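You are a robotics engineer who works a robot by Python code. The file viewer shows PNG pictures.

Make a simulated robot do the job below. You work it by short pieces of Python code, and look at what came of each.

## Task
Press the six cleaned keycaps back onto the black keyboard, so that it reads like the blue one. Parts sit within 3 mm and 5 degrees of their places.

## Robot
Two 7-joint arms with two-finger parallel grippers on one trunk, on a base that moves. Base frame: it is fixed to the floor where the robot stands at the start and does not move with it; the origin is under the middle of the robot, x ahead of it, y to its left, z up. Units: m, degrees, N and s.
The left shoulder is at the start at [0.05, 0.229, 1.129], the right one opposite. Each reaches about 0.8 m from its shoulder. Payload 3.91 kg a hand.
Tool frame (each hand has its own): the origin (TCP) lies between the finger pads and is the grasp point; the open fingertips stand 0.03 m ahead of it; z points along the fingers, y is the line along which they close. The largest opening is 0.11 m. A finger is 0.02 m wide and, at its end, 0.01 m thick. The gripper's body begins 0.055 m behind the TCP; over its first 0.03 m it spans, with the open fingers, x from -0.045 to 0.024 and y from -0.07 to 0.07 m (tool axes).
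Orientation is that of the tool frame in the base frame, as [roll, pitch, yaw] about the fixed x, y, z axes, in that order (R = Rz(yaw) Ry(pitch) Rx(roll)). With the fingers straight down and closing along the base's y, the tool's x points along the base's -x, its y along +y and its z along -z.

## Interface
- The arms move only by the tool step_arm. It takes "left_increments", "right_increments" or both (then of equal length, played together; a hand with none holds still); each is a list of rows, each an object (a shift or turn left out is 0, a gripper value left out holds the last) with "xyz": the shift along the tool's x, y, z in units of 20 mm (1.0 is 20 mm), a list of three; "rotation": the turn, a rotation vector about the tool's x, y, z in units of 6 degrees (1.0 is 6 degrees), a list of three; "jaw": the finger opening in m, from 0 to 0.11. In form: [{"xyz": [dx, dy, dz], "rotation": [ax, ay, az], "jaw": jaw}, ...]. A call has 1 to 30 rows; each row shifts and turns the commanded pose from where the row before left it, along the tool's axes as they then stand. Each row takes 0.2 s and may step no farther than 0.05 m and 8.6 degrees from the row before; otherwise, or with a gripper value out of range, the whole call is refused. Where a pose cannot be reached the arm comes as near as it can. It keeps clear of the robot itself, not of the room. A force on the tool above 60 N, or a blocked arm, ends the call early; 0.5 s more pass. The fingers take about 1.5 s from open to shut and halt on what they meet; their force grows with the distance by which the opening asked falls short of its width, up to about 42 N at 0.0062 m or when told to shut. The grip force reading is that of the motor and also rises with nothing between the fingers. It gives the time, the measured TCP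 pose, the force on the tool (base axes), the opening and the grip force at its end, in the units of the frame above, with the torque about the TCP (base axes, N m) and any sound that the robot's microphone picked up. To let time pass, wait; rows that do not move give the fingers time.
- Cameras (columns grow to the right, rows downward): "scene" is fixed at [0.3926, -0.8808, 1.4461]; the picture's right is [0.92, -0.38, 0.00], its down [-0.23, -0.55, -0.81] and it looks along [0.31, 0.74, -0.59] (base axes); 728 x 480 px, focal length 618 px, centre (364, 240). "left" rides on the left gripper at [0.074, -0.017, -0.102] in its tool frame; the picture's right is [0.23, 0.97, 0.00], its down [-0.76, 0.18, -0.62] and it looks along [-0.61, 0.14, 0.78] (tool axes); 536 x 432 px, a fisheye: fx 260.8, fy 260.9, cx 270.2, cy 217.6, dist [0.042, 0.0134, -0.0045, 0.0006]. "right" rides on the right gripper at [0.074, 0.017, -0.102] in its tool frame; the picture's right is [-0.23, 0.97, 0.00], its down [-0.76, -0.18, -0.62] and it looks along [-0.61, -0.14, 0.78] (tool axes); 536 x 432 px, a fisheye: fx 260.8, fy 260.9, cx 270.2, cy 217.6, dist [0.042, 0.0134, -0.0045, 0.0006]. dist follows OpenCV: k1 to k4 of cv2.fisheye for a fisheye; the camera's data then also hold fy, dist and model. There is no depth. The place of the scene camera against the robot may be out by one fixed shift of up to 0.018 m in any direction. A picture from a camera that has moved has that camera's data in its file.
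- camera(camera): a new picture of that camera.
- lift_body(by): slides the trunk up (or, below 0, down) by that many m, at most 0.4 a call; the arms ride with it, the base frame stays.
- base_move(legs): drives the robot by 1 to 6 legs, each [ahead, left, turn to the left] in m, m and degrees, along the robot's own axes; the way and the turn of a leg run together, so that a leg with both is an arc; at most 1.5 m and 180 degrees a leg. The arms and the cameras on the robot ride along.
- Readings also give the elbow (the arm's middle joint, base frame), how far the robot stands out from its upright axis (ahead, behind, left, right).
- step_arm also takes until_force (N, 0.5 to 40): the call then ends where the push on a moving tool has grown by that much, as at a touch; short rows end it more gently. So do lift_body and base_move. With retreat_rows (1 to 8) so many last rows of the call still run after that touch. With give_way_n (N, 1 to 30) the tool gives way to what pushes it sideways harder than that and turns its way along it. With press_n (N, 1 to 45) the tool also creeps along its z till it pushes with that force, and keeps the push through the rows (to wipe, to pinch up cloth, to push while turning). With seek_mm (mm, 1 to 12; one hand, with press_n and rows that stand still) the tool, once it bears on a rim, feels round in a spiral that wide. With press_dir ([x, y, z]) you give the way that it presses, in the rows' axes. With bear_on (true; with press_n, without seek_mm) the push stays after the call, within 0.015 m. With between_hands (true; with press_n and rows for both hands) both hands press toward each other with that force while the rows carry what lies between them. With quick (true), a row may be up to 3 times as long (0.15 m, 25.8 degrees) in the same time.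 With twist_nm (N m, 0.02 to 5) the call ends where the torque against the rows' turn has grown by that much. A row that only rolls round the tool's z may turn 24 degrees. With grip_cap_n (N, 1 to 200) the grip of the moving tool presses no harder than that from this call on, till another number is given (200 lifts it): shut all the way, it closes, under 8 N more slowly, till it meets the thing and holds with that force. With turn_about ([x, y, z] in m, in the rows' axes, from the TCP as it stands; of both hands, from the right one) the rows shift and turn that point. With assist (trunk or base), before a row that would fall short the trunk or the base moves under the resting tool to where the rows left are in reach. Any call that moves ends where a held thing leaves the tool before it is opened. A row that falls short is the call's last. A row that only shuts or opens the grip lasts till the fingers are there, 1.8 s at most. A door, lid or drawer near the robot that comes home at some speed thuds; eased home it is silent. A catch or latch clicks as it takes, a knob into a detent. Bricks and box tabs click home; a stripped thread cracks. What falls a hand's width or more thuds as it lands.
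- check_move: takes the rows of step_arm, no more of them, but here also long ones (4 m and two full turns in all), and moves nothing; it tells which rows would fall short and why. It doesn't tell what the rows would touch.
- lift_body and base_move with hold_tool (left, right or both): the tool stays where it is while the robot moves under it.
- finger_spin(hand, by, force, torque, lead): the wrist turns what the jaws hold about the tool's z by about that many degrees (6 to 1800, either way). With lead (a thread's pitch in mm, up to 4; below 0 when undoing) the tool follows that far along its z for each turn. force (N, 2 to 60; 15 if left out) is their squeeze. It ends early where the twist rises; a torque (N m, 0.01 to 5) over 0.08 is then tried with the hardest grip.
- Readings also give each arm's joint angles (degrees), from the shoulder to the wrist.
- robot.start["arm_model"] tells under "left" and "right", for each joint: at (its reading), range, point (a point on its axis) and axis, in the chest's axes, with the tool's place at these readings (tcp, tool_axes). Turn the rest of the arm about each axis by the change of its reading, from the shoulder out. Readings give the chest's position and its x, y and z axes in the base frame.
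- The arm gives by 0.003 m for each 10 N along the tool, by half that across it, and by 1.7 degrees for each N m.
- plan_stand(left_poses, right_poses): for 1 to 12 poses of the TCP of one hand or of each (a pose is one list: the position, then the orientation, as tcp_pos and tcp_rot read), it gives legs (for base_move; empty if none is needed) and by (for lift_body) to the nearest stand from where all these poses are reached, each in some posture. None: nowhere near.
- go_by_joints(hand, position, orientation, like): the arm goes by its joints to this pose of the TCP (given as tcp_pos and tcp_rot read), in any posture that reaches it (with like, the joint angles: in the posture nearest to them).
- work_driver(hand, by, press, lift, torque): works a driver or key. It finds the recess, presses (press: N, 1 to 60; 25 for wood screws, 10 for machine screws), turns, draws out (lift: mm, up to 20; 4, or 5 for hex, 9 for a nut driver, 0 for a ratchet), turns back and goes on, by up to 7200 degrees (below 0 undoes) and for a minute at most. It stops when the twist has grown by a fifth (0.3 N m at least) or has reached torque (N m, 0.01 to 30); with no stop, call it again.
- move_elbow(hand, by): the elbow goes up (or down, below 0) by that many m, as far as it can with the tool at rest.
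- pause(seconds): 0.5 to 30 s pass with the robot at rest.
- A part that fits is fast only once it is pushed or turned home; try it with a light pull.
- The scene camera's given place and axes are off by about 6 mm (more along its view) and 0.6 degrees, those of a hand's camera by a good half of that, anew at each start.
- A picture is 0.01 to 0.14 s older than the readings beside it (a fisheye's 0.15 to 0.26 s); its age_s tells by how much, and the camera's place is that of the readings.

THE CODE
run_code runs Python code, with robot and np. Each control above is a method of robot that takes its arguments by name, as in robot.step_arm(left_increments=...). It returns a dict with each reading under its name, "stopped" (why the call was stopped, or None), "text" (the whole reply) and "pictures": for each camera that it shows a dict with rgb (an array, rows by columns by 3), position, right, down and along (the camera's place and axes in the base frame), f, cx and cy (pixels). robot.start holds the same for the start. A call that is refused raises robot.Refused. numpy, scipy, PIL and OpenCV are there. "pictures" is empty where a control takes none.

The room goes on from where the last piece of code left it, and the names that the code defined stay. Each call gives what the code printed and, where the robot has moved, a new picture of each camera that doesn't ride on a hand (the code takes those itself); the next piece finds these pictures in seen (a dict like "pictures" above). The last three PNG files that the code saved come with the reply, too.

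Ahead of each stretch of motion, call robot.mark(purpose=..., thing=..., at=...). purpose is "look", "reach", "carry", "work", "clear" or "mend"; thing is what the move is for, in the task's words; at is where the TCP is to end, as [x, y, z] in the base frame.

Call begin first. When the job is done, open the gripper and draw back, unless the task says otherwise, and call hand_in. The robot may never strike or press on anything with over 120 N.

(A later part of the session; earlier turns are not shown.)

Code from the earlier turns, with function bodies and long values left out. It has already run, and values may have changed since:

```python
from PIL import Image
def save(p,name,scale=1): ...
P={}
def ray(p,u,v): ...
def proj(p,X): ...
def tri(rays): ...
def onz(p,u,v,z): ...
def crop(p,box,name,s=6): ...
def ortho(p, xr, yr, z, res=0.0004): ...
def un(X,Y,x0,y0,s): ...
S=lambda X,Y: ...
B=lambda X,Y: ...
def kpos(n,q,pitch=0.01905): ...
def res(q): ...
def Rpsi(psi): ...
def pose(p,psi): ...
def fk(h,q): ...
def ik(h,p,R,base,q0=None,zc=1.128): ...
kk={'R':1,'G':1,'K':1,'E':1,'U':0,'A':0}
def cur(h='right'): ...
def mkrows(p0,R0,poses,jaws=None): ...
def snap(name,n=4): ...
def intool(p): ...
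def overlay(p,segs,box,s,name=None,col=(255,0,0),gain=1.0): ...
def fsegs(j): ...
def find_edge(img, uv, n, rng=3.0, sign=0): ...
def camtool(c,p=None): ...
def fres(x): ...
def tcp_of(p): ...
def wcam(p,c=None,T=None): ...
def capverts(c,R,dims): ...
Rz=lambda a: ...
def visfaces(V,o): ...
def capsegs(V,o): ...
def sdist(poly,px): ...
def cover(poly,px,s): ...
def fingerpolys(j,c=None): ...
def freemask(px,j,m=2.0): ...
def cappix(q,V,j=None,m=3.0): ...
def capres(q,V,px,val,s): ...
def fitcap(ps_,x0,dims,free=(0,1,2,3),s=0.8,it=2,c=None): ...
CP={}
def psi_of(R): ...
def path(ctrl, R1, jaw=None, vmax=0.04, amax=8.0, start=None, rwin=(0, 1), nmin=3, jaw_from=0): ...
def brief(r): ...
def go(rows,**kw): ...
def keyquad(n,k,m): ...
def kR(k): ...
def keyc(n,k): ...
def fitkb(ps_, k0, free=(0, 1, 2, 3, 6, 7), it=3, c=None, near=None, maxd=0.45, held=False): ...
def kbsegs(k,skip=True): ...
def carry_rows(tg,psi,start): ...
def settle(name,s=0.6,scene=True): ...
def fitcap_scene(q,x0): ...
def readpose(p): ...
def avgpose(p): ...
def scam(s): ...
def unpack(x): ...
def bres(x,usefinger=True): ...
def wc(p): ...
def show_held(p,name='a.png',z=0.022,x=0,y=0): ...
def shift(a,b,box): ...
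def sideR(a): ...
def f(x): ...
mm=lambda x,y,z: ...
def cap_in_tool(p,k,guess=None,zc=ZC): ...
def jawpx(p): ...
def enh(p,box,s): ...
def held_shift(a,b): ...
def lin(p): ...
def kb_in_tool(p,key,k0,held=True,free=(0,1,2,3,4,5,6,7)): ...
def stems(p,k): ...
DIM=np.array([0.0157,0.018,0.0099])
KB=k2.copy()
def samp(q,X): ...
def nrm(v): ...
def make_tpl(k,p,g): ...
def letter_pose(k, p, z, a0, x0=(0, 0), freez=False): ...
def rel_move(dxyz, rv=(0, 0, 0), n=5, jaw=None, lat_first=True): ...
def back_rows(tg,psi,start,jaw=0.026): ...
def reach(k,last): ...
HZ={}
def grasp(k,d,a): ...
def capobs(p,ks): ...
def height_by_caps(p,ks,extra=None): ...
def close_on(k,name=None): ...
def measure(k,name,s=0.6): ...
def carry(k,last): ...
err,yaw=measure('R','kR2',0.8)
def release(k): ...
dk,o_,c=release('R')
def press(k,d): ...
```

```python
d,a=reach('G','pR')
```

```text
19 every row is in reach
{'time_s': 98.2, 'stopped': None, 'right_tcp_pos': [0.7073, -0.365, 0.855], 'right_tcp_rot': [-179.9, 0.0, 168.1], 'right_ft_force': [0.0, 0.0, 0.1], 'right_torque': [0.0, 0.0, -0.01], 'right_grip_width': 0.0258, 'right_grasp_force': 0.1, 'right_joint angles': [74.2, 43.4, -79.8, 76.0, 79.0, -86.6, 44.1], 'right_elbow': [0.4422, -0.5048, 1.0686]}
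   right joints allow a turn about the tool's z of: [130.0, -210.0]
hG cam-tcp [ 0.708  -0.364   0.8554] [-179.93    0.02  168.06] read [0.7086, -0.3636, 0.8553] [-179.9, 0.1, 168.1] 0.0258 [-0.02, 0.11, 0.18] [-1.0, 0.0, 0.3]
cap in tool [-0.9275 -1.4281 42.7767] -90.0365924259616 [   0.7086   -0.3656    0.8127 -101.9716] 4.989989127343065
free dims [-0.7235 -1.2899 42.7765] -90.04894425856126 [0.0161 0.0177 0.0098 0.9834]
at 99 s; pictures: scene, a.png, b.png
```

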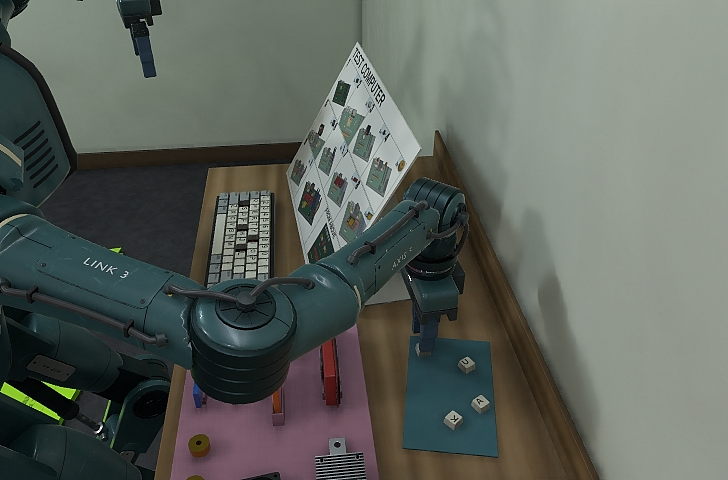

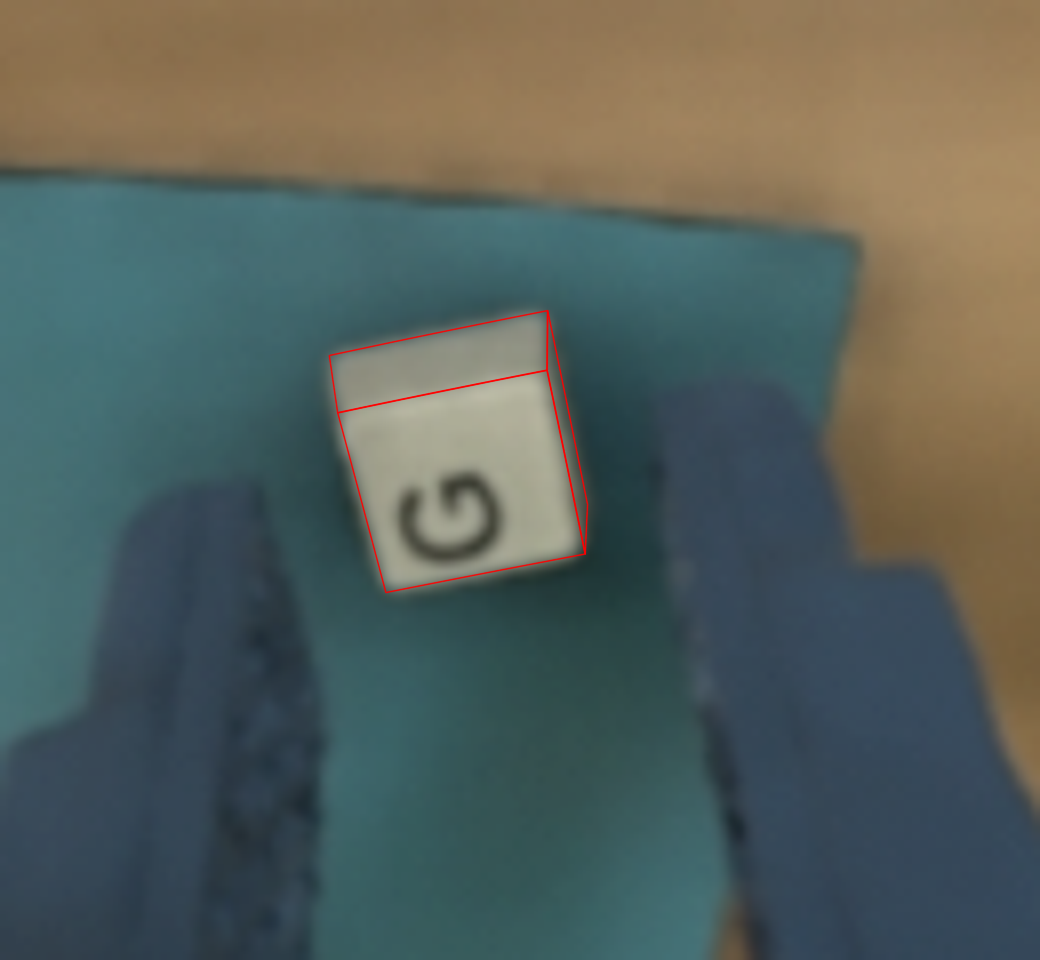

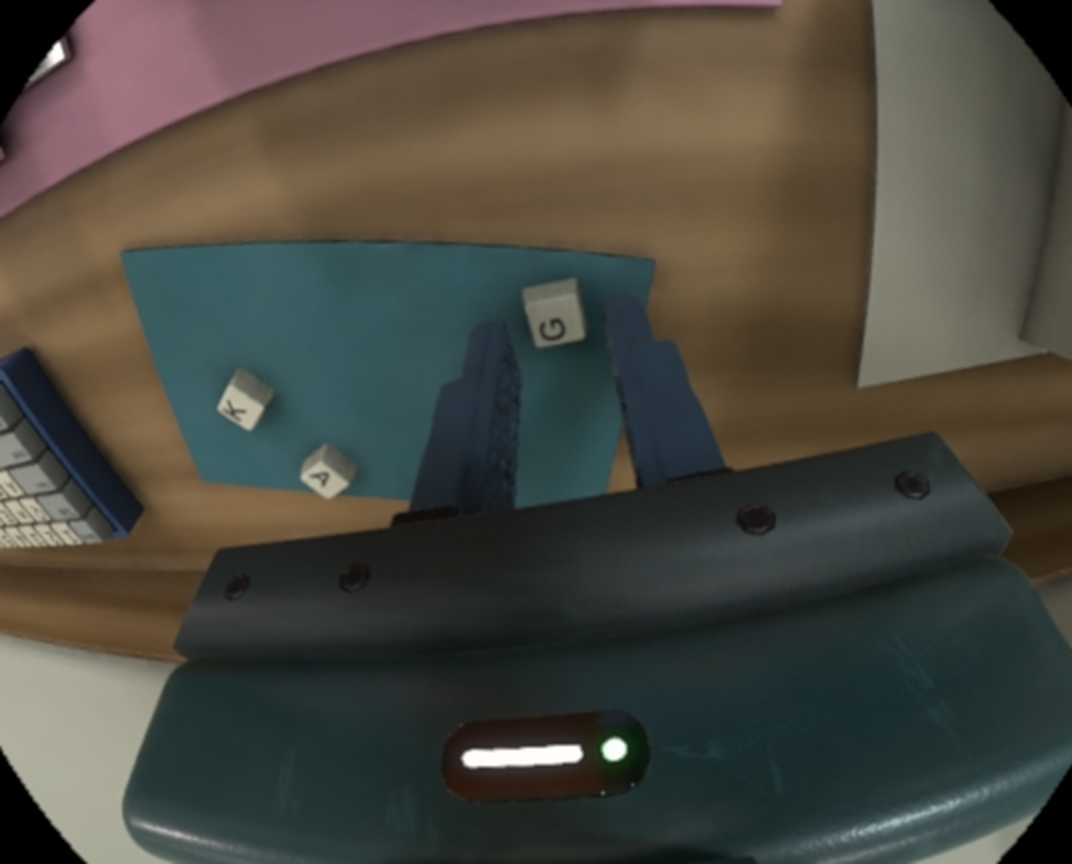

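```python
def grasp(k,d,a):
    a0=-90*kk[k]
    go(rel_move([d[0]*1e3,d[1]*1e3+0.4,d[2]*1e3-20.3],rv=(0,0,-((a-a0+180)%360-180)),n=7),until_force=3)
    close_on(k)
grasp('G',d,a)
```

```text
{'time_s': 100.5, 'stopped': None, 'right_tcp_pos': [0.7093, -0.3676, 0.8325], 'right_tcp_rot': [-179.9, 0.1, 168.1], 'right_ft_force': [1.1, -0.5, -0.1], 'right_torque': [0.0, -0.03, 0.0], 'right_grip_width': 0.0258, 'right_grasp_force': 0.0, 'right_joint angles': [72.1, 42.8, -80.0, 74.3, 77.9, -84.2, 43.1], 'right_elbow': [0.4453, -0.505, 1.0569]}
   right joints allow a turn about the tool's z of: [130.0, -210.0]
gG cam-tcp [ 0.7088 -0.3679  0.8317] [-179.94    0.02  168.13] read [0.7093, -0.3676, 0.8325] [-179.9, 0.1, 168.1] 0.0258 [0.02, 0.19, 0.69] [1.2, -0.8, -0.5]
z 0.0203 (array([0.59, 0.7 , 0.23]), np.float64(0.989)) (array([ 0.74,  0.73,  0.15, -0.24]), np.float64(0.989))
{'time_s': 101.9, 'stopped': None, 'right_tcp_pos': [0.7093, -0.3677, 0.833], 'right_tcp_rot': [-179.9, 0.1, 168.1], 'right_ft_force': [0.4, 0.4, 0.1], 'right_torque': [0.02, 0.01, 0.01], 'right_grip_width': 0.0173, 'right_grasp_force': 12.2, 'right_joint angles': [72.1, 42.8, -80.0, 74.3, 77.9, -84.3, 43.1], 'right_elbow': [0.4436, -0.506, 1.0588]}
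   right_mean force: [0.08, -0.13, 0.62]
   right joints allow a turn about the tool's z of: [130.0, -210.0]
cG cam-tcp [ 0.7088 -0.3679  0.8322] [-179.92    0.04  168.12] read [0.7093, -0.3677, 0.833] [-179.9, 0.1, 168.1] 0.017 [-0.14, -0.3, 1.05] [-0.8, -0.8, 1.0]
11.5 (array([ 0.84, -0.24, -0.64]), np.float64(0.981))
at 102 s; pictures: scene, a.png
```

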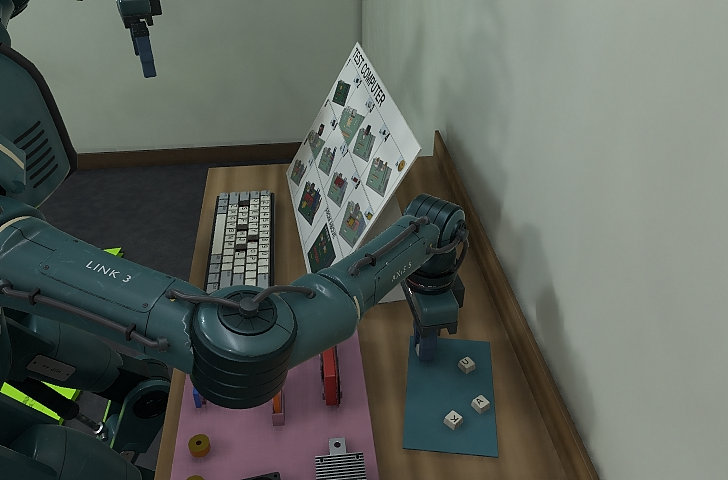

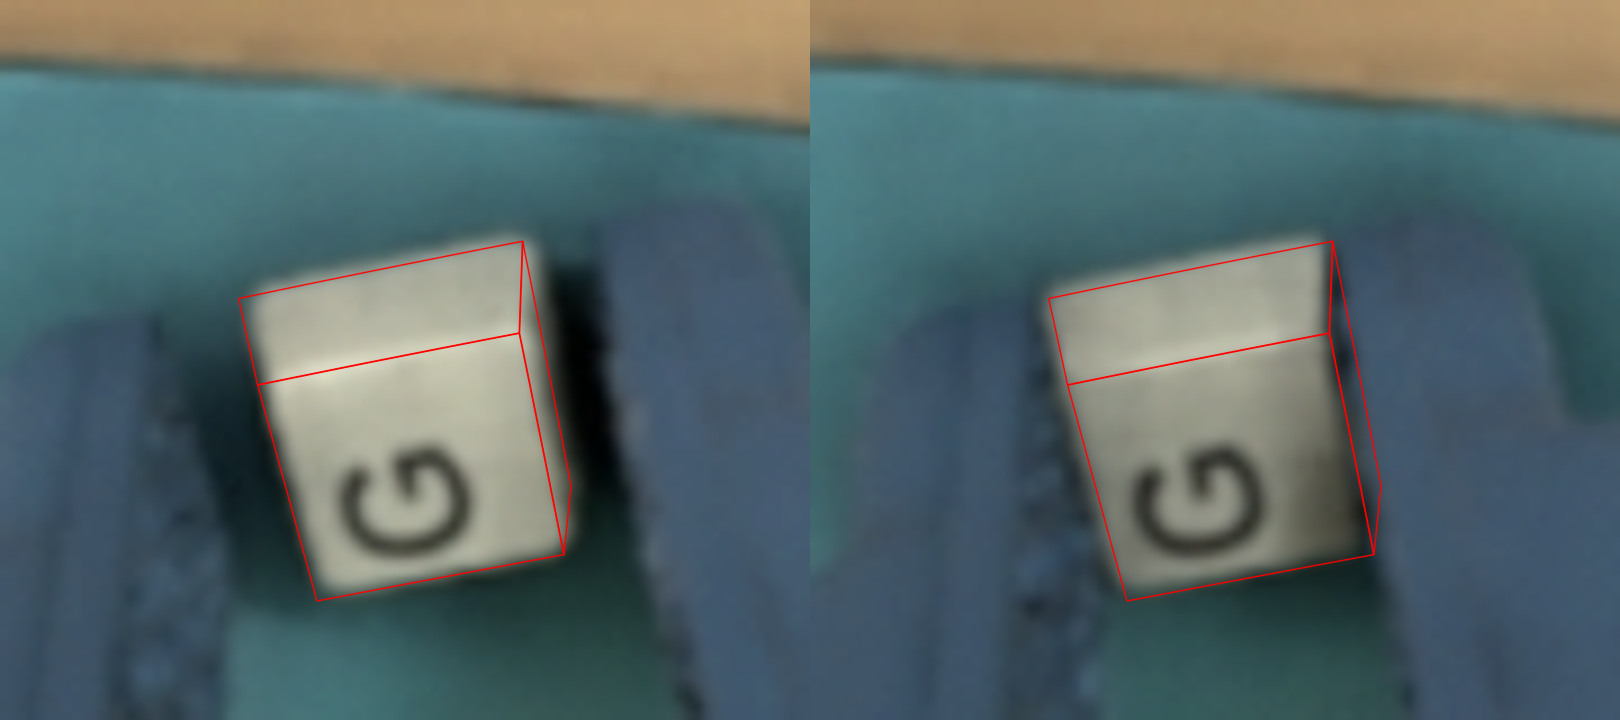

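```python
def lift_carry(k):
    a0=-90*kk[k];l0=letter_pose(k,P['g'+k],HZ[k],a0)[0];l1=letter_pose(k,P['c'+k],HZ[k],a0)[0]
    HZ[k]+=np.clip(0.5*(l1[0]-l0[0])/0.58e3+0.5*(avgpose(P['c'+k])[0][2]-avgpose(P['g'+k])[0][2]),-0.0005,0.002);print('HZ',HZ[k])
    robot.mark(purpose='carry',thing='keycap '+k,at=(keyc(k,KB)+[0,0,0.0305]).tolist())
    lift=(1,1.5,2.5,4,5.5);t,R=avgpose(P['c'+k]);tg=keyc(k,KB)+[0,0,0.043]
    rw=[{'xyz':mm(0,0,-d)} for d in lift]+carry_rows(tg,KB[3]+90*kk[k],(t-R[:,2]*sum(lift)*1e-3,R))
    c=robot.check_move(right_increments=rw)['text'];print(len(rw),c);assert 'every row' in c
    go(rw);return measure(k,'k'+k)
err,yaw=lift_carry('G')
```

```text
HZ 0.02074773859177894
23 every row is in reach
{'time_s': 107.4, 'stopped': None, 'right_tcp_pos': [0.5414, -0.0086, 0.8736], 'right_tcp_rot': [-180.0, -0.1, -106.7], 'right_ft_force': [0.1, -0.2, 0.0], 'right_torque': [0.02, 0.01, -0.01], 'right_grip_width': 0.017, 'right_grasp_force': 12.3, 'right_joint angles': [77.4, 3.7, -88.2, 92.5, 77.5, -91.6, 15.4], 'right_elbow': [0.5157, -0.3098, 1.0615]}
   right joints allow a turn about the tool's z of: [160.0, -180.0]
kG cam-tcp [ 0.5427 -0.0097  0.8749] [-180.     -0.05 -106.87] read [0.5411, -0.0088, 0.8738] [-180.0, -0.1, -106.8] 0.017 [-0.15, -0.28, 0.16] [1.0, 0.0, 0.0]
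kb [  0.5368  -0.034    0.8319 -16.8155  -0.0403  -0.1009   0.0017   0.9111] 8.8 21 | key in tool mm [ 1.08 -1.42 43.03] yaw -0.05 normal [0.01 0.1 ]
cap [ 0.57 -0.27 -0.05] 0.974 => to go mm [ 0.51 -1.15 12.78] yaw -0.05
at 108 s; pictures: scene, b.png
```

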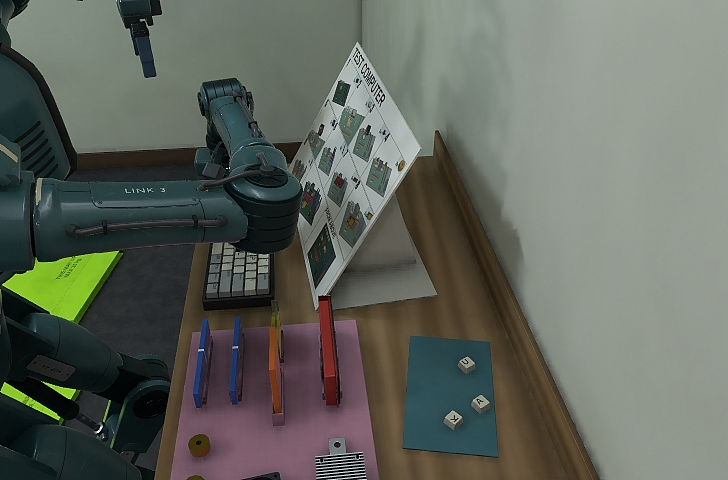

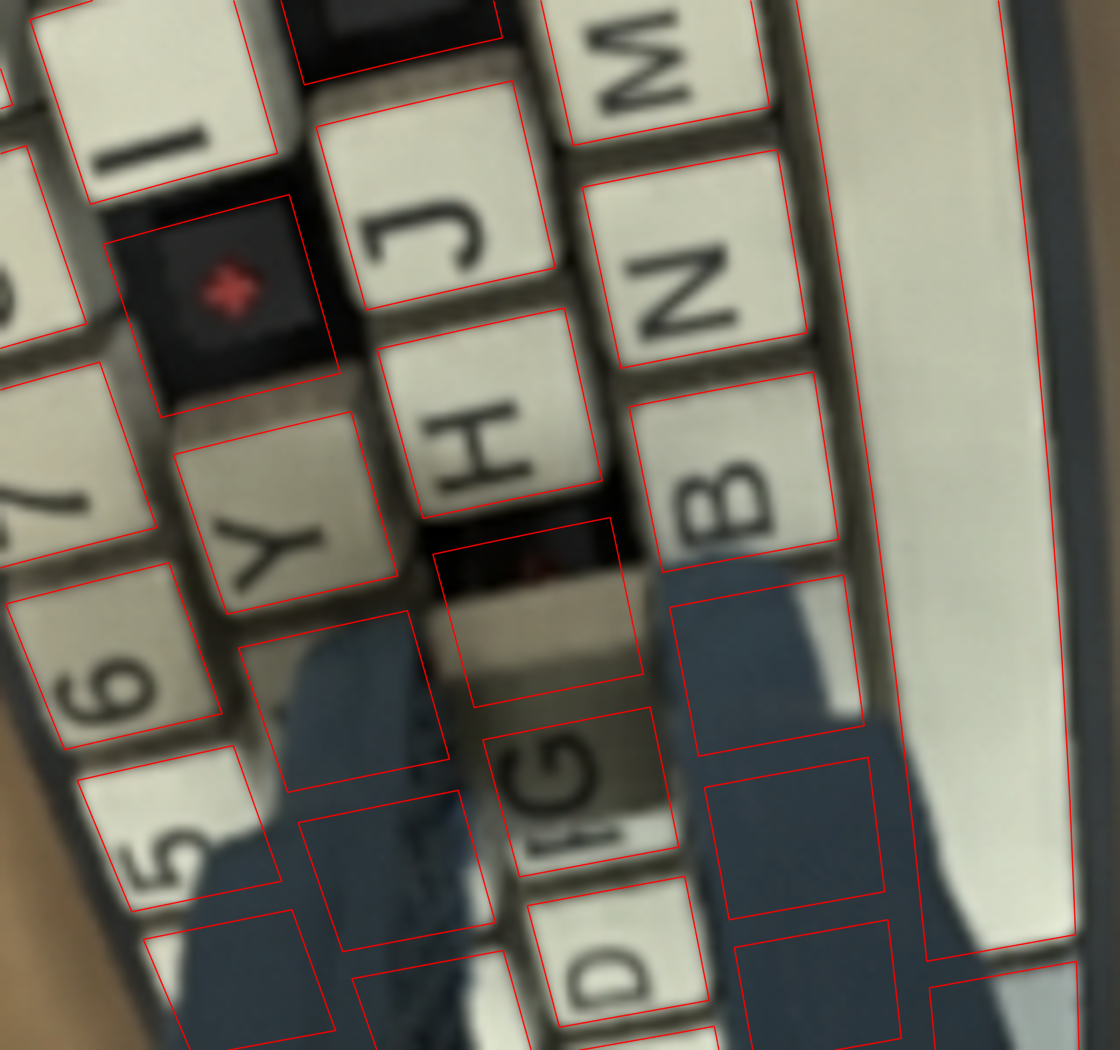

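```python
def lower(k,err,yaw):
    go(rel_move([err[0],err[1],err[2]-0.6],rv=(0,0,yaw),n=6),until_force=2.5)
    err,yaw=measure(k,'k'+k+'2',0.8);out=None
    if np.abs(err[:2]).max()<0.75 and err[2]<1.6: out=release(k)
    return err,yaw,out
err,yaw,out=lower('G',err,yaw)
```

```text
{'time_s': 109.6, 'stopped': None, 'right_tcp_pos': [0.5429, -0.0101, 0.8624], 'right_tcp_rot': [-180.0, -0.1, -106.8], 'right_ft_force': [0.3, -0.2, -0.1], 'right_torque': [-0.02, 0.03, -0.01], 'right_grip_width': 0.017, 'right_grasp_force': 12.1, 'right_joint angles': [76.4, 3.8, -89.1, 91.9, 76.5, -90.6, 15.0], 'right_elbow': [0.5181, -0.3073, 1.0525]}
   right joints allow a turn about the tool's z of: [170.0, -180.0]
kG2 cam-tcp [ 0.5427 -0.0085  0.8628] [ 179.99   -0.1  -106.87] read [0.5428, -0.01, 0.8624] [-180.0, -0.1, -106.8] 0.017 [-0.21, 0.01, 0.07] [0.5, -0.3, 0.9]
kb [  0.5357  -0.0323   0.8314 -16.8223   0.0856  -0.1793   0.0017   0.9536] 8.5 21 | key in tool mm [ 1.02 -0.19 31.38] yaw -0.04 normal [0.18 0.18]
cap [ 0.58 -0.28  0.1 ] 0.974 => to go mm [0.44 0.09 1.13] yaw -0.04
{'time_s': 110.9, 'stopped': None, 'right_tcp_pos': [0.5428, -0.01, 0.8625], 'right_tcp_rot': [-180.0, -0.1, -106.8], 'right_ft_force': [0.2, 0.6, 0.3], 'right_torque': [0.02, -0.02, 0.0], 'right_grip_width': 0.0204, 'right_grasp_force': 0.1, 'right_joint angles': [76.4, 3.8, -89.1, 91.9, 76.5, -90.6, 15.0], 'right_elbow': [0.5181, -0.3073, 1.0525]}
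   right_mean force: [0.26, 0.02, -0.15]
   right joints allow a turn about the tool's z of: [170.0, -180.0]
rG cam-tcp [ 0.5427 -0.0085  0.8628] [ 179.99   -0.1  -106.87] read [0.5428, -0.01, 0.8624] [-180.0, -0.1, -106.8] 0.0204 [0.22, 0.23, 0.21] [0.5, -0.1, 0.7]
kb [  0.5357  -0.0323   0.8314 -16.7938   0.1192  -0.1809   0.0017   0.9498] 8.7 21 | key in tool mm [ 1.02 -0.17 31.36] yaw -0.07 normal [0.22 0.19]
if 2.6 mm proud: off by [0.8583 0.081 ] -0.98 0.975 (array([ 0.64, -0.32, -0.25,  2.28]), np.float64(0.979))
at 111 s; pictures: scene, b.png, a.png
```

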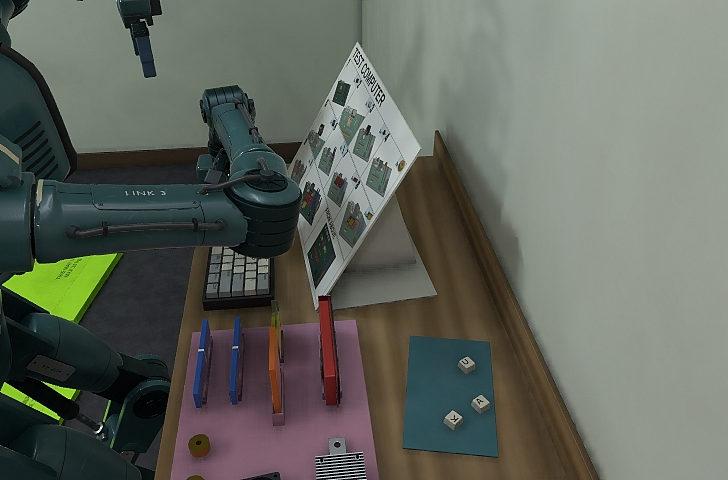

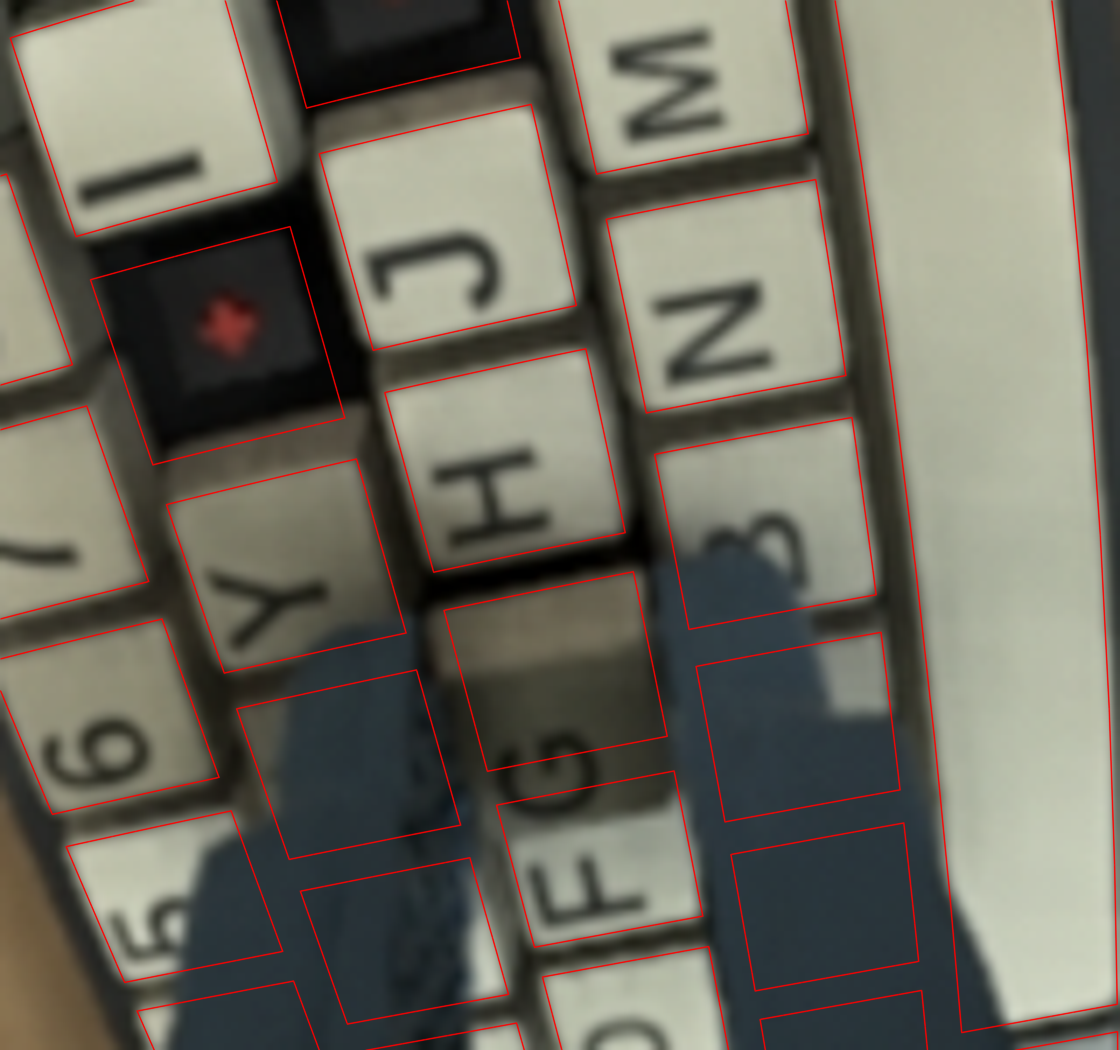

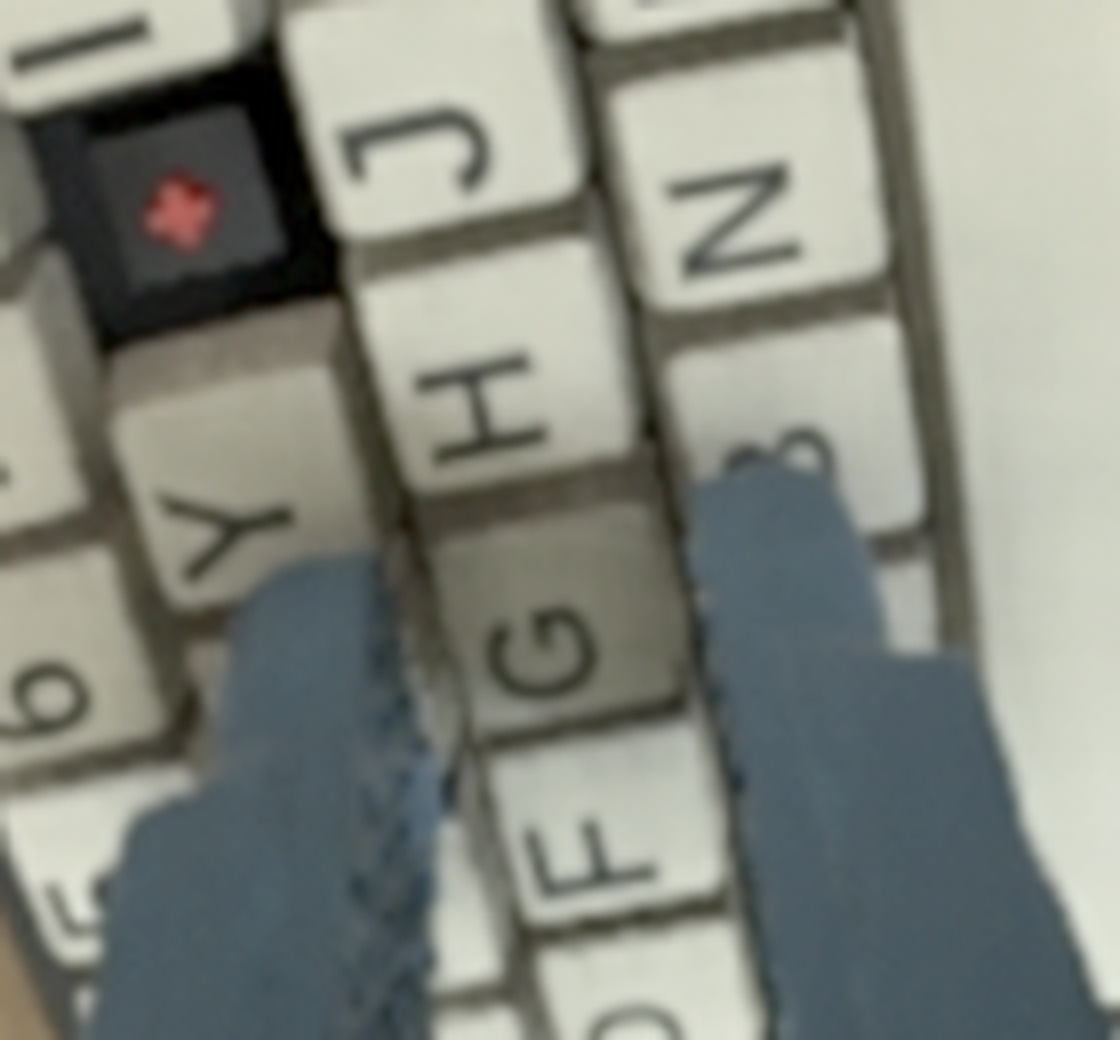

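```python
ok=press('G',out[0]);print(ok)
if ok: d,a=reach('K','pG')
```

```text
{'time_s': 112.7, 'stopped': None, 'right_tcp_pos': [0.5422, -0.0091, 0.8668], 'right_tcp_rot': [-180.0, -0.1, -106.8], 'right_ft_force': [0.1, -0.2, 0.9], 'right_torque': [-0.03, -0.02, 0.0], 'right_grip_width': 0.0, 'right_grasp_force': 32.3, 'right_joint angles': [76.7, 4.0, -88.7, 92.3, 76.8, -90.9, 15.1], 'right_elbow': [0.5175, -0.31, 1.0605]}
   right joints allow a turn about the tool's z of: [170.0, -180.0]
{'time_s': 115.5, 'stopped': "stopped in row 11 (right hand): the force on the tool changed by as much as was asked; the commanded pose now lies on the row's line, as far along as the tool got", 'right_tcp_pos': [0.5429, -0.0091, 0.8613], 'right_tcp_rot': [-180.0, -0.1, -106.8], 'right_ft_force': [-0.1, 0.3, 1.3], 'right_torque': [-0.04, -0.02, 0.01], 'right_grip_width': 0.0, 'right_grasp_force': 32.3, 'right_joint angles': [76.9, 4.0, -89.9, 92.0, 76.9, -89.7, 15.1], 'right_elbow': [0.5149, -0.3076, 1.0571]}
   right joints allow a turn about the tool's z of: [170.0, -180.0]
   heard: snap
   stopped in row 11 (right hand): the force on the tool changed by as much as was asked; the commanded pose now lies on the row's line, as far along as the tool got
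pG cam-tcp [ 0.5433 -0.0112  0.8608] [-179.99   -0.1  -106.78] read [0.5429, -0.0092, 0.8613] [-180.0, -0.1, -106.7] 0.0 [0.63, -0.27, 1.1] [1.8, 0.1, 0.2]
kb [  0.5365  -0.0342   0.8307 -16.7501  -0.0082  -0.0589   0.0017   0.9529] 8.3 23 | key in tool mm [ 0.11 -0.11 30.08] yaw -0.03 normal [0.09 0.05]
True
24 every row is in reach
{'time_s': 121.1, 'stopped': None, 'right_tcp_pos': [0.6868, -0.4871, 0.8558], 'right_tcp_rot': [179.9, 0.2, 111.8], 'right_ft_force': [-0.8, 0.5, -0.5], 'right_torque': [-0.02, -0.03, 0.0], 'right_grip_width': 0.026, 'right_grasp_force': 0.0, 'right_joint angles': [73.4, 56.3, -79.2, 73.5, 81.9, -84.3, 85.2], 'right_elbow': [0.3947, -0.5576, 1.0777]}
   right joints allow a turn about the tool's z of: [80.0, -250.0]
hK cam-tcp [ 0.6871 -0.4875  0.855 ] [179.84   0.19 111.82] read [0.6867, -0.487, 0.8557] [179.9, 0.2, 112.0] 0.026 [0.07, 0.07, 0.07] [-0.3, 0.0, 0.9]
cap in tool [-0.4051 -0.0021 42.7508] -89.88690517611815 [   0.6875   -0.4879    0.8122 -158.0667] 7.223036061871202
free dims [-0.2295  0.1172 42.7506] -90.01570997977976 [0.0162 0.0179 0.0099 0.949 ]
at 122 s; pictures: scene, a.png, b.png
```

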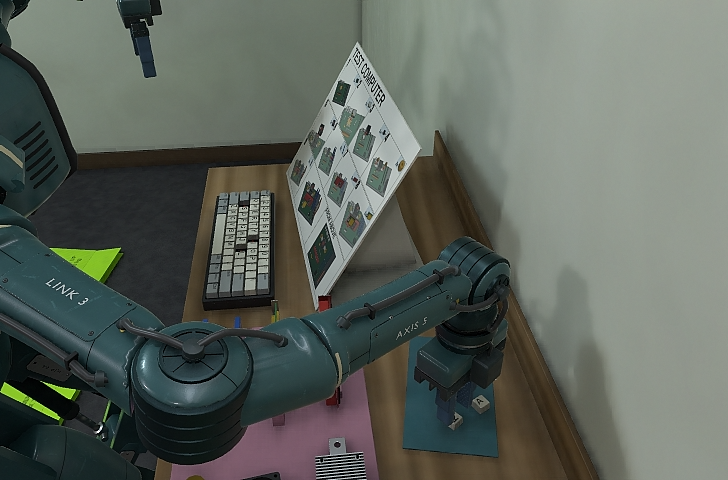

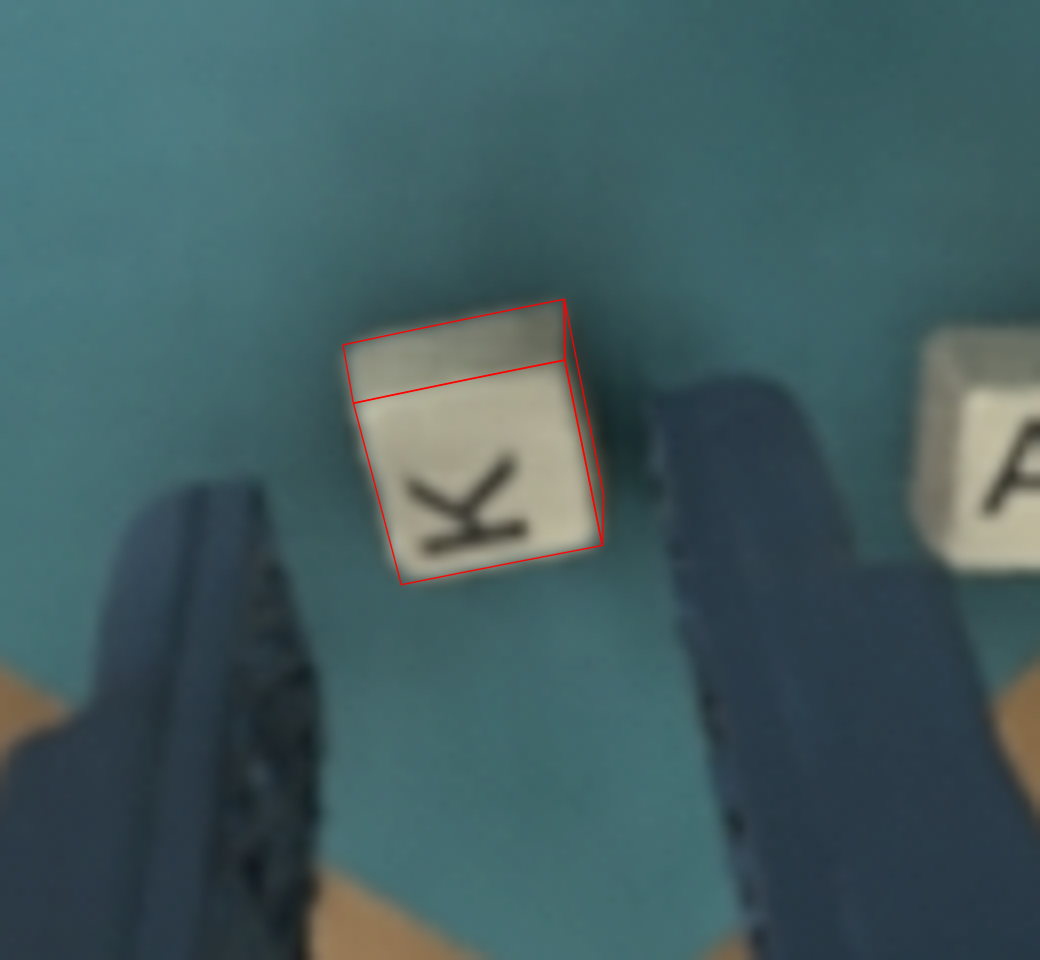

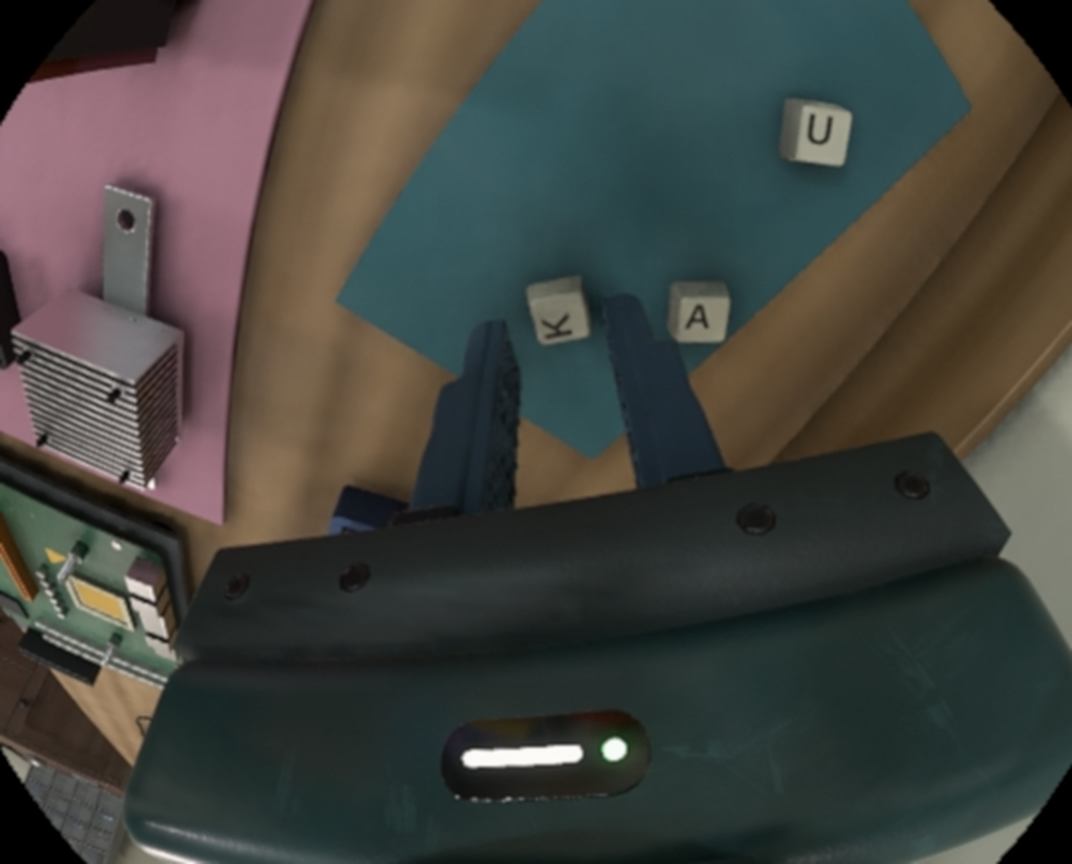

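```python
p=P['hK'];dt=avgpose(p)[0]-tcp_of(p)[0]
for k in 'AU':
    x,e=fitcap([p],CP[k][:4]-np.r_[dt,0],DIM,free=[0,1,3,4,5,6],it=3);print(k,x[:4]+np.r_[dt,0],CP[k][:4]);CP[k][:4]=(CP[k][:4]+x[:4]+np.r_[dt,0])/2
grasp('K',d,a)
```

```text
A [  0.7322  -0.4798   0.8126 101.9113] [  0.7318  -0.4794   0.8126 101.4   ]
U [  0.7503  -0.4152   0.8126 100.9272] [  0.7503  -0.4152   0.8126 100.6558]
{'time_s': 123.4, 'stopped': None, 'right_tcp_pos': [0.6864, -0.4889, 0.8324], 'right_tcp_rot': [179.9, 0.2, 112.0], 'right_ft_force': [0.9, 0.0, 1.2], 'right_torque': [0.0, 0.02, -0.02], 'right_grip_width': 0.026, 'right_grasp_force': 0.3, 'right_joint angles': [71.0, 55.5, -79.4, 72.1, 81.2, -81.7, 84.6], 'right_elbow': [0.395, -0.552, 1.0699]}
   right joints allow a turn about the tool's z of: [90.0, -250.0]
gK cam-tcp [ 0.6867 -0.488   0.8326] [179.91   0.18 111.85] read [0.6864, -0.489, 0.8324] [179.9, 0.2, 112.0] 0.026 [-0.19, 0.25, 1.03] [0.1, 0.4, 1.4]
z 0.0203 (array([ 0.69,  0.76, -0.05]), np.float64(0.985)) (array([-0.58,  0.56,  0.05,  2.1 ]), np.float64(0.986))
{'time_s': 125.0, 'stopped': None, 'right_tcp_pos': [0.6872, -0.4867, 0.8338], 'right_tcp_rot': [179.8, 0.1, 111.8], 'right_ft_force': [1.9, 0.2, 0.7], 'right_torque': [-0.01, -0.02, 0.01], 'right_grip_width': 0.0176, 'right_grasp_force': 12.0, 'right_joint angles': [71.1, 55.4, -79.3, 72.0, 81.2, -81.7, 84.6], 'right_elbow': [0.398, -0.5511, 1.0678]}
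   right_mean force: [-0.29, -0.2, 2.51]
   right joints allow a turn about the tool's z of: [90.0, -250.0]
cK cam-tcp [ 0.6873 -0.4875  0.8328] [179.8    0.17 111.83] read [0.687, -0.4868, 0.8333] [179.8, 0.1, 111.8] 0.0175 [1.46, 0.75, 1.86] [1.1, 1.8, 2.6]
11.5 (array([ 0.51, -0.45,  0.27]), np.float64(0.988))
at 126 s; pictures: scene, a.png
```

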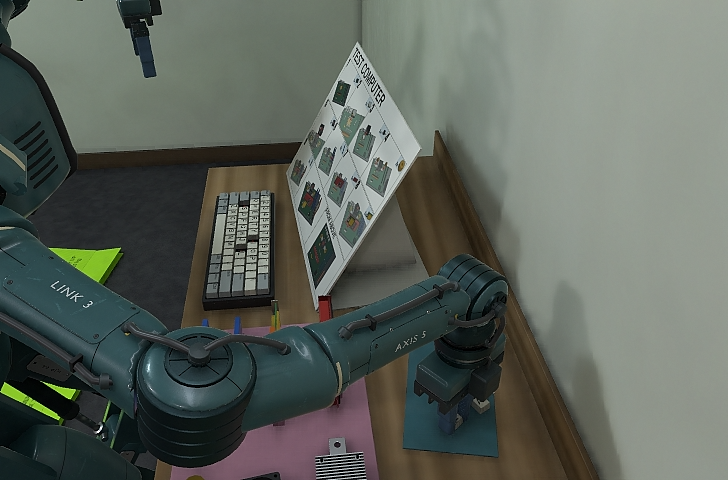

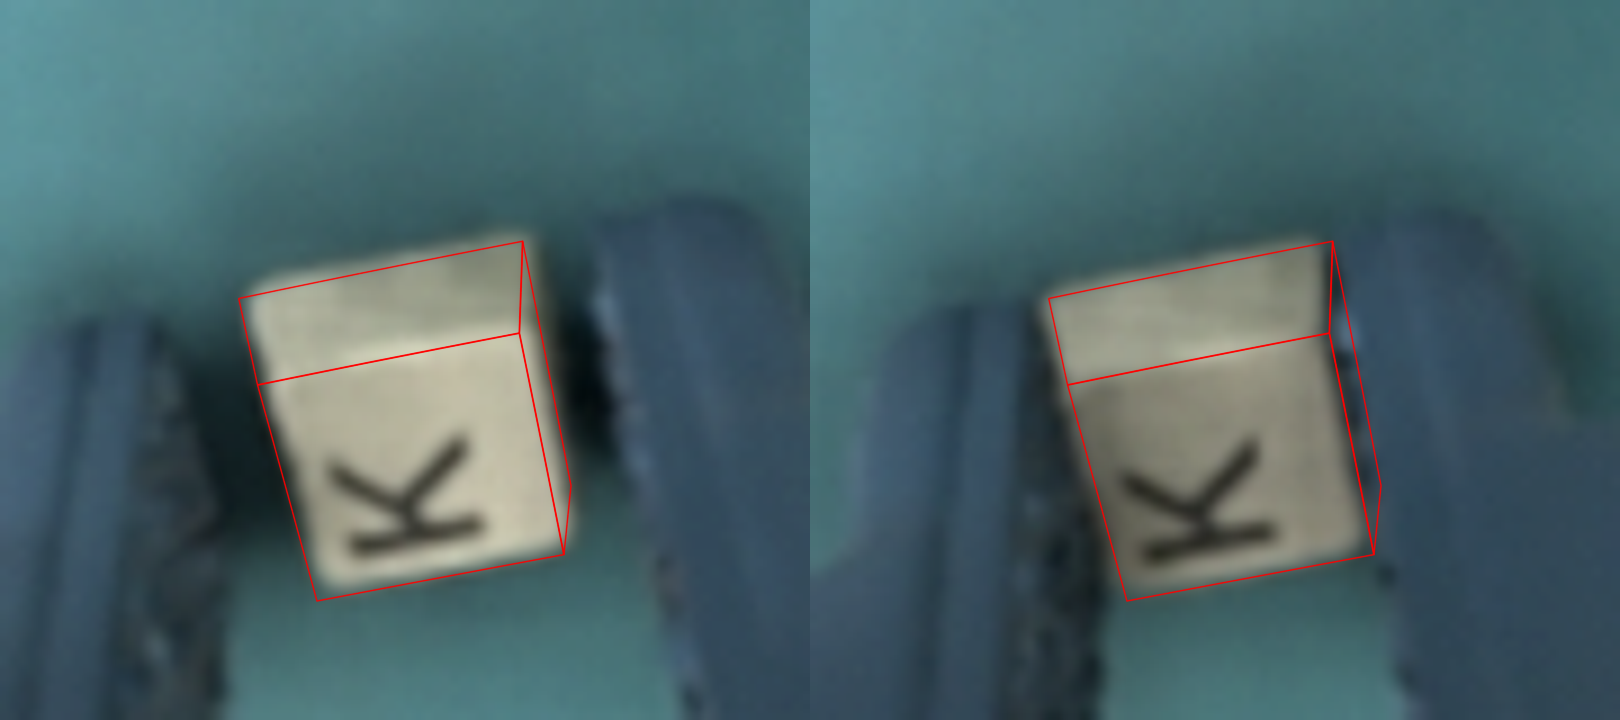

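```python
err,yaw=lift_carry('K')
```

```text
HZ 0.02040908386448587
29 every row is in reach
{'time_s': 131.8, 'stopped': None, 'right_tcp_pos': [0.5273, -0.0653, 0.8739], 'right_tcp_rot': [179.8, 0.0, -107.1], 'right_ft_force': [0.0, 0.2, 0.3], 'right_torque': [0.0, -0.03, 0.0], 'right_grip_width': 0.0175, 'right_grasp_force': 11.1, 'right_joint angles': [77.4, 14.6, -88.8, 105.1, 78.0, -91.1, 17.6], 'right_elbow': [0.5092, -0.3626, 1.0629]}
   right joints allow a turn about the tool's z of: [160.0, -190.0]
kK cam-tcp [ 0.5255 -0.0663  0.8738] [ 179.59    0.01 -107.09] read [0.5273, -0.0655, 0.8739] [179.8, 0.0, -107.1] 0.0175 [-0.09, 0.01, 0.37] [-0.2, -0.2, -0.2]
kb [  0.5353  -0.0333   0.8307 -16.7981  -0.1544  -0.2808   0.0018   0.929 ] 6.0 23 | key in tool mm [-1.08 -0.06 42.96] yaw -0.29 normal [-0.17  0.69]
cap [ 0.58 -0.47 -0.49] 0.98 => to go mm [-1.66  0.41 12.71] yaw -0.29
at 132 s; pictures: scene, b.png
```

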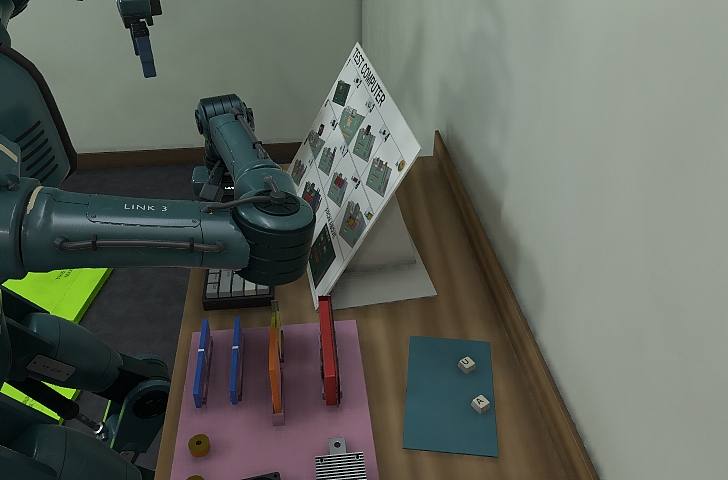

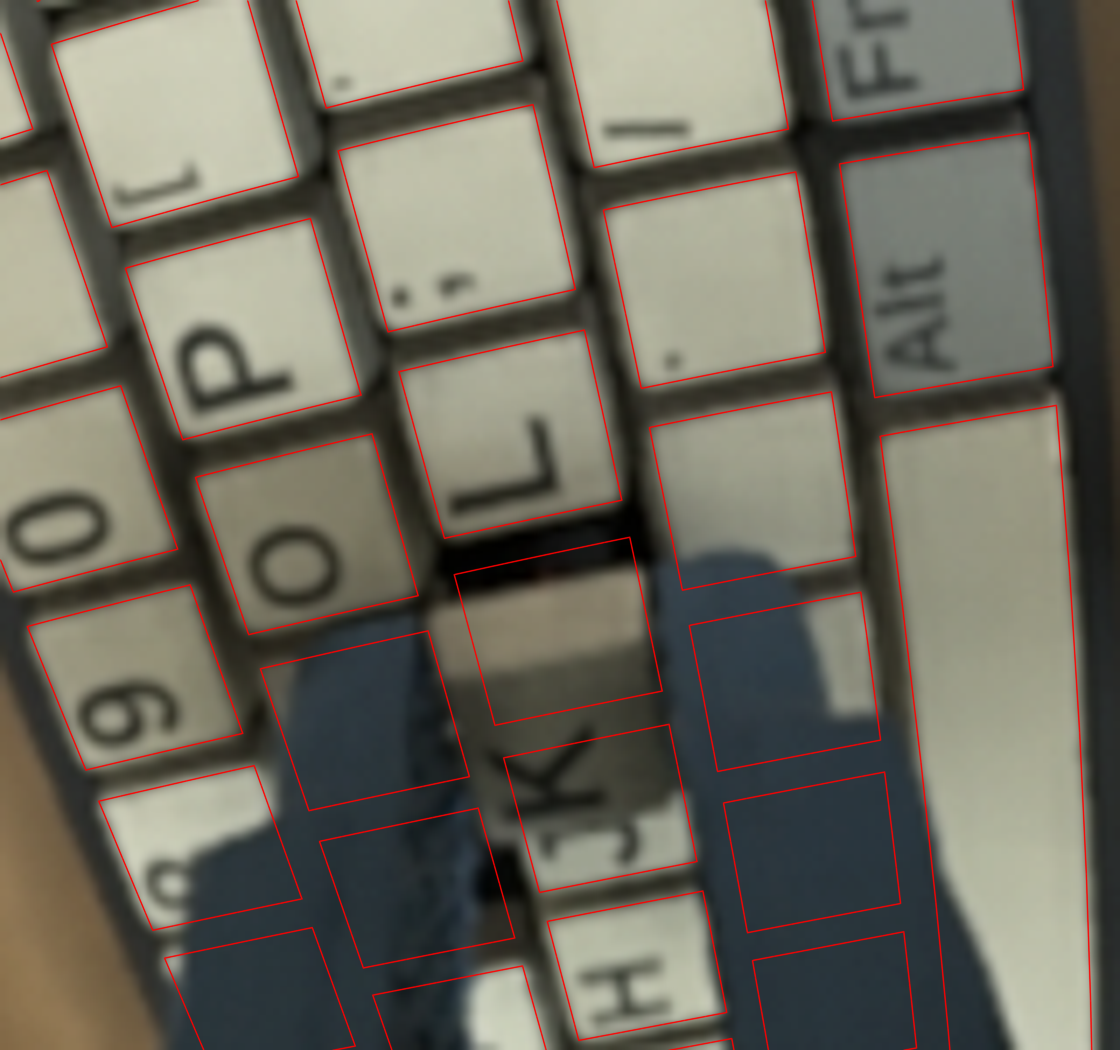

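```python
err,yaw,out=lower('K',err,yaw)
```

```text
{'time_s': 133.8, 'stopped': None, 'right_tcp_pos': [0.5261, -0.0635, 0.8637], 'right_tcp_rot': [179.7, 0.0, -106.5], 'right_ft_force': [0.2, 0.6, 0.3], 'right_torque': [0.04, 0.0, 0.01], 'right_grip_width': 0.0175, 'right_grasp_force': 10.9, 'right_joint angles': [76.4, 14.3, -89.8, 104.3, 76.7, -90.1, 16.8], 'right_elbow': [0.5092, -0.3659, 1.0552]}
   right joints allow a turn about the tool's z of: [160.0, -190.0]
kK2 cam-tcp [ 0.526  -0.0644  0.8621] [ 179.65   -0.01 -106.55] read [0.5261, -0.0634, 0.8638] [179.7, 0.0, -106.5] 0.0175 [0.07, -0.36, 0.24] [-1.1, -0.6, -0.1]
kb [  0.5354  -0.0332   0.8302 -16.7517  -0.1689  -0.3213   0.0018   0.9588] 6.8 22 | key in tool mm [ 0.76 -0.18 31.75] yaw 0.21 normal [-0.16  0.68]
cap [ 0.57 -0.48 -0.12] 0.988 => to go mm [0.19 0.3  1.5 ] yaw 0.21
{'time_s': 135.2, 'stopped': None, 'right_tcp_pos': [0.5262, -0.0634, 0.8638], 'right_tcp_rot': [179.7, 0.0, -106.5], 'right_ft_force': [0.1, -0.4, -0.4], 'right_torque': [0.03, 0.01, 0.01], 'right_grip_width': 0.0206, 'right_grasp_force': 0.1, 'right_joint angles': [76.4, 14.3, -89.7, 104.3, 76.7, -90.1, 16.8], 'right_elbow': [0.5092, -0.3659, 1.0552]}
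   right_mean force: [0.04, 0.23, 0.1]
   right joints allow a turn about the tool's z of: [160.0, -190.0]
rK cam-tcp [ 0.5261 -0.0644  0.8621] [ 179.65   -0.01 -106.55] read [0.5262, -0.0634, 0.8638] [179.7, 0.0, -106.5] 0.0206 [-0.17, 0.44, -0.48] [0.5, 0.3, 0.7]
kb [  0.5355  -0.0332   0.8302 -16.7514  -0.1837  -0.311    0.0018   0.9594] 6.0 22 | key in tool mm [ 0.74 -0.15 31.76] yaw 0.2 normal [-0.18  0.66]
if 2.6 mm proud: off by [1.0438 0.0488] 0.07 0.989 (array([-0.44, -0.47,  0.24,  4.01]), np.float64(0.992))
at 136 s; pictures: scene, b.png, a.png
```

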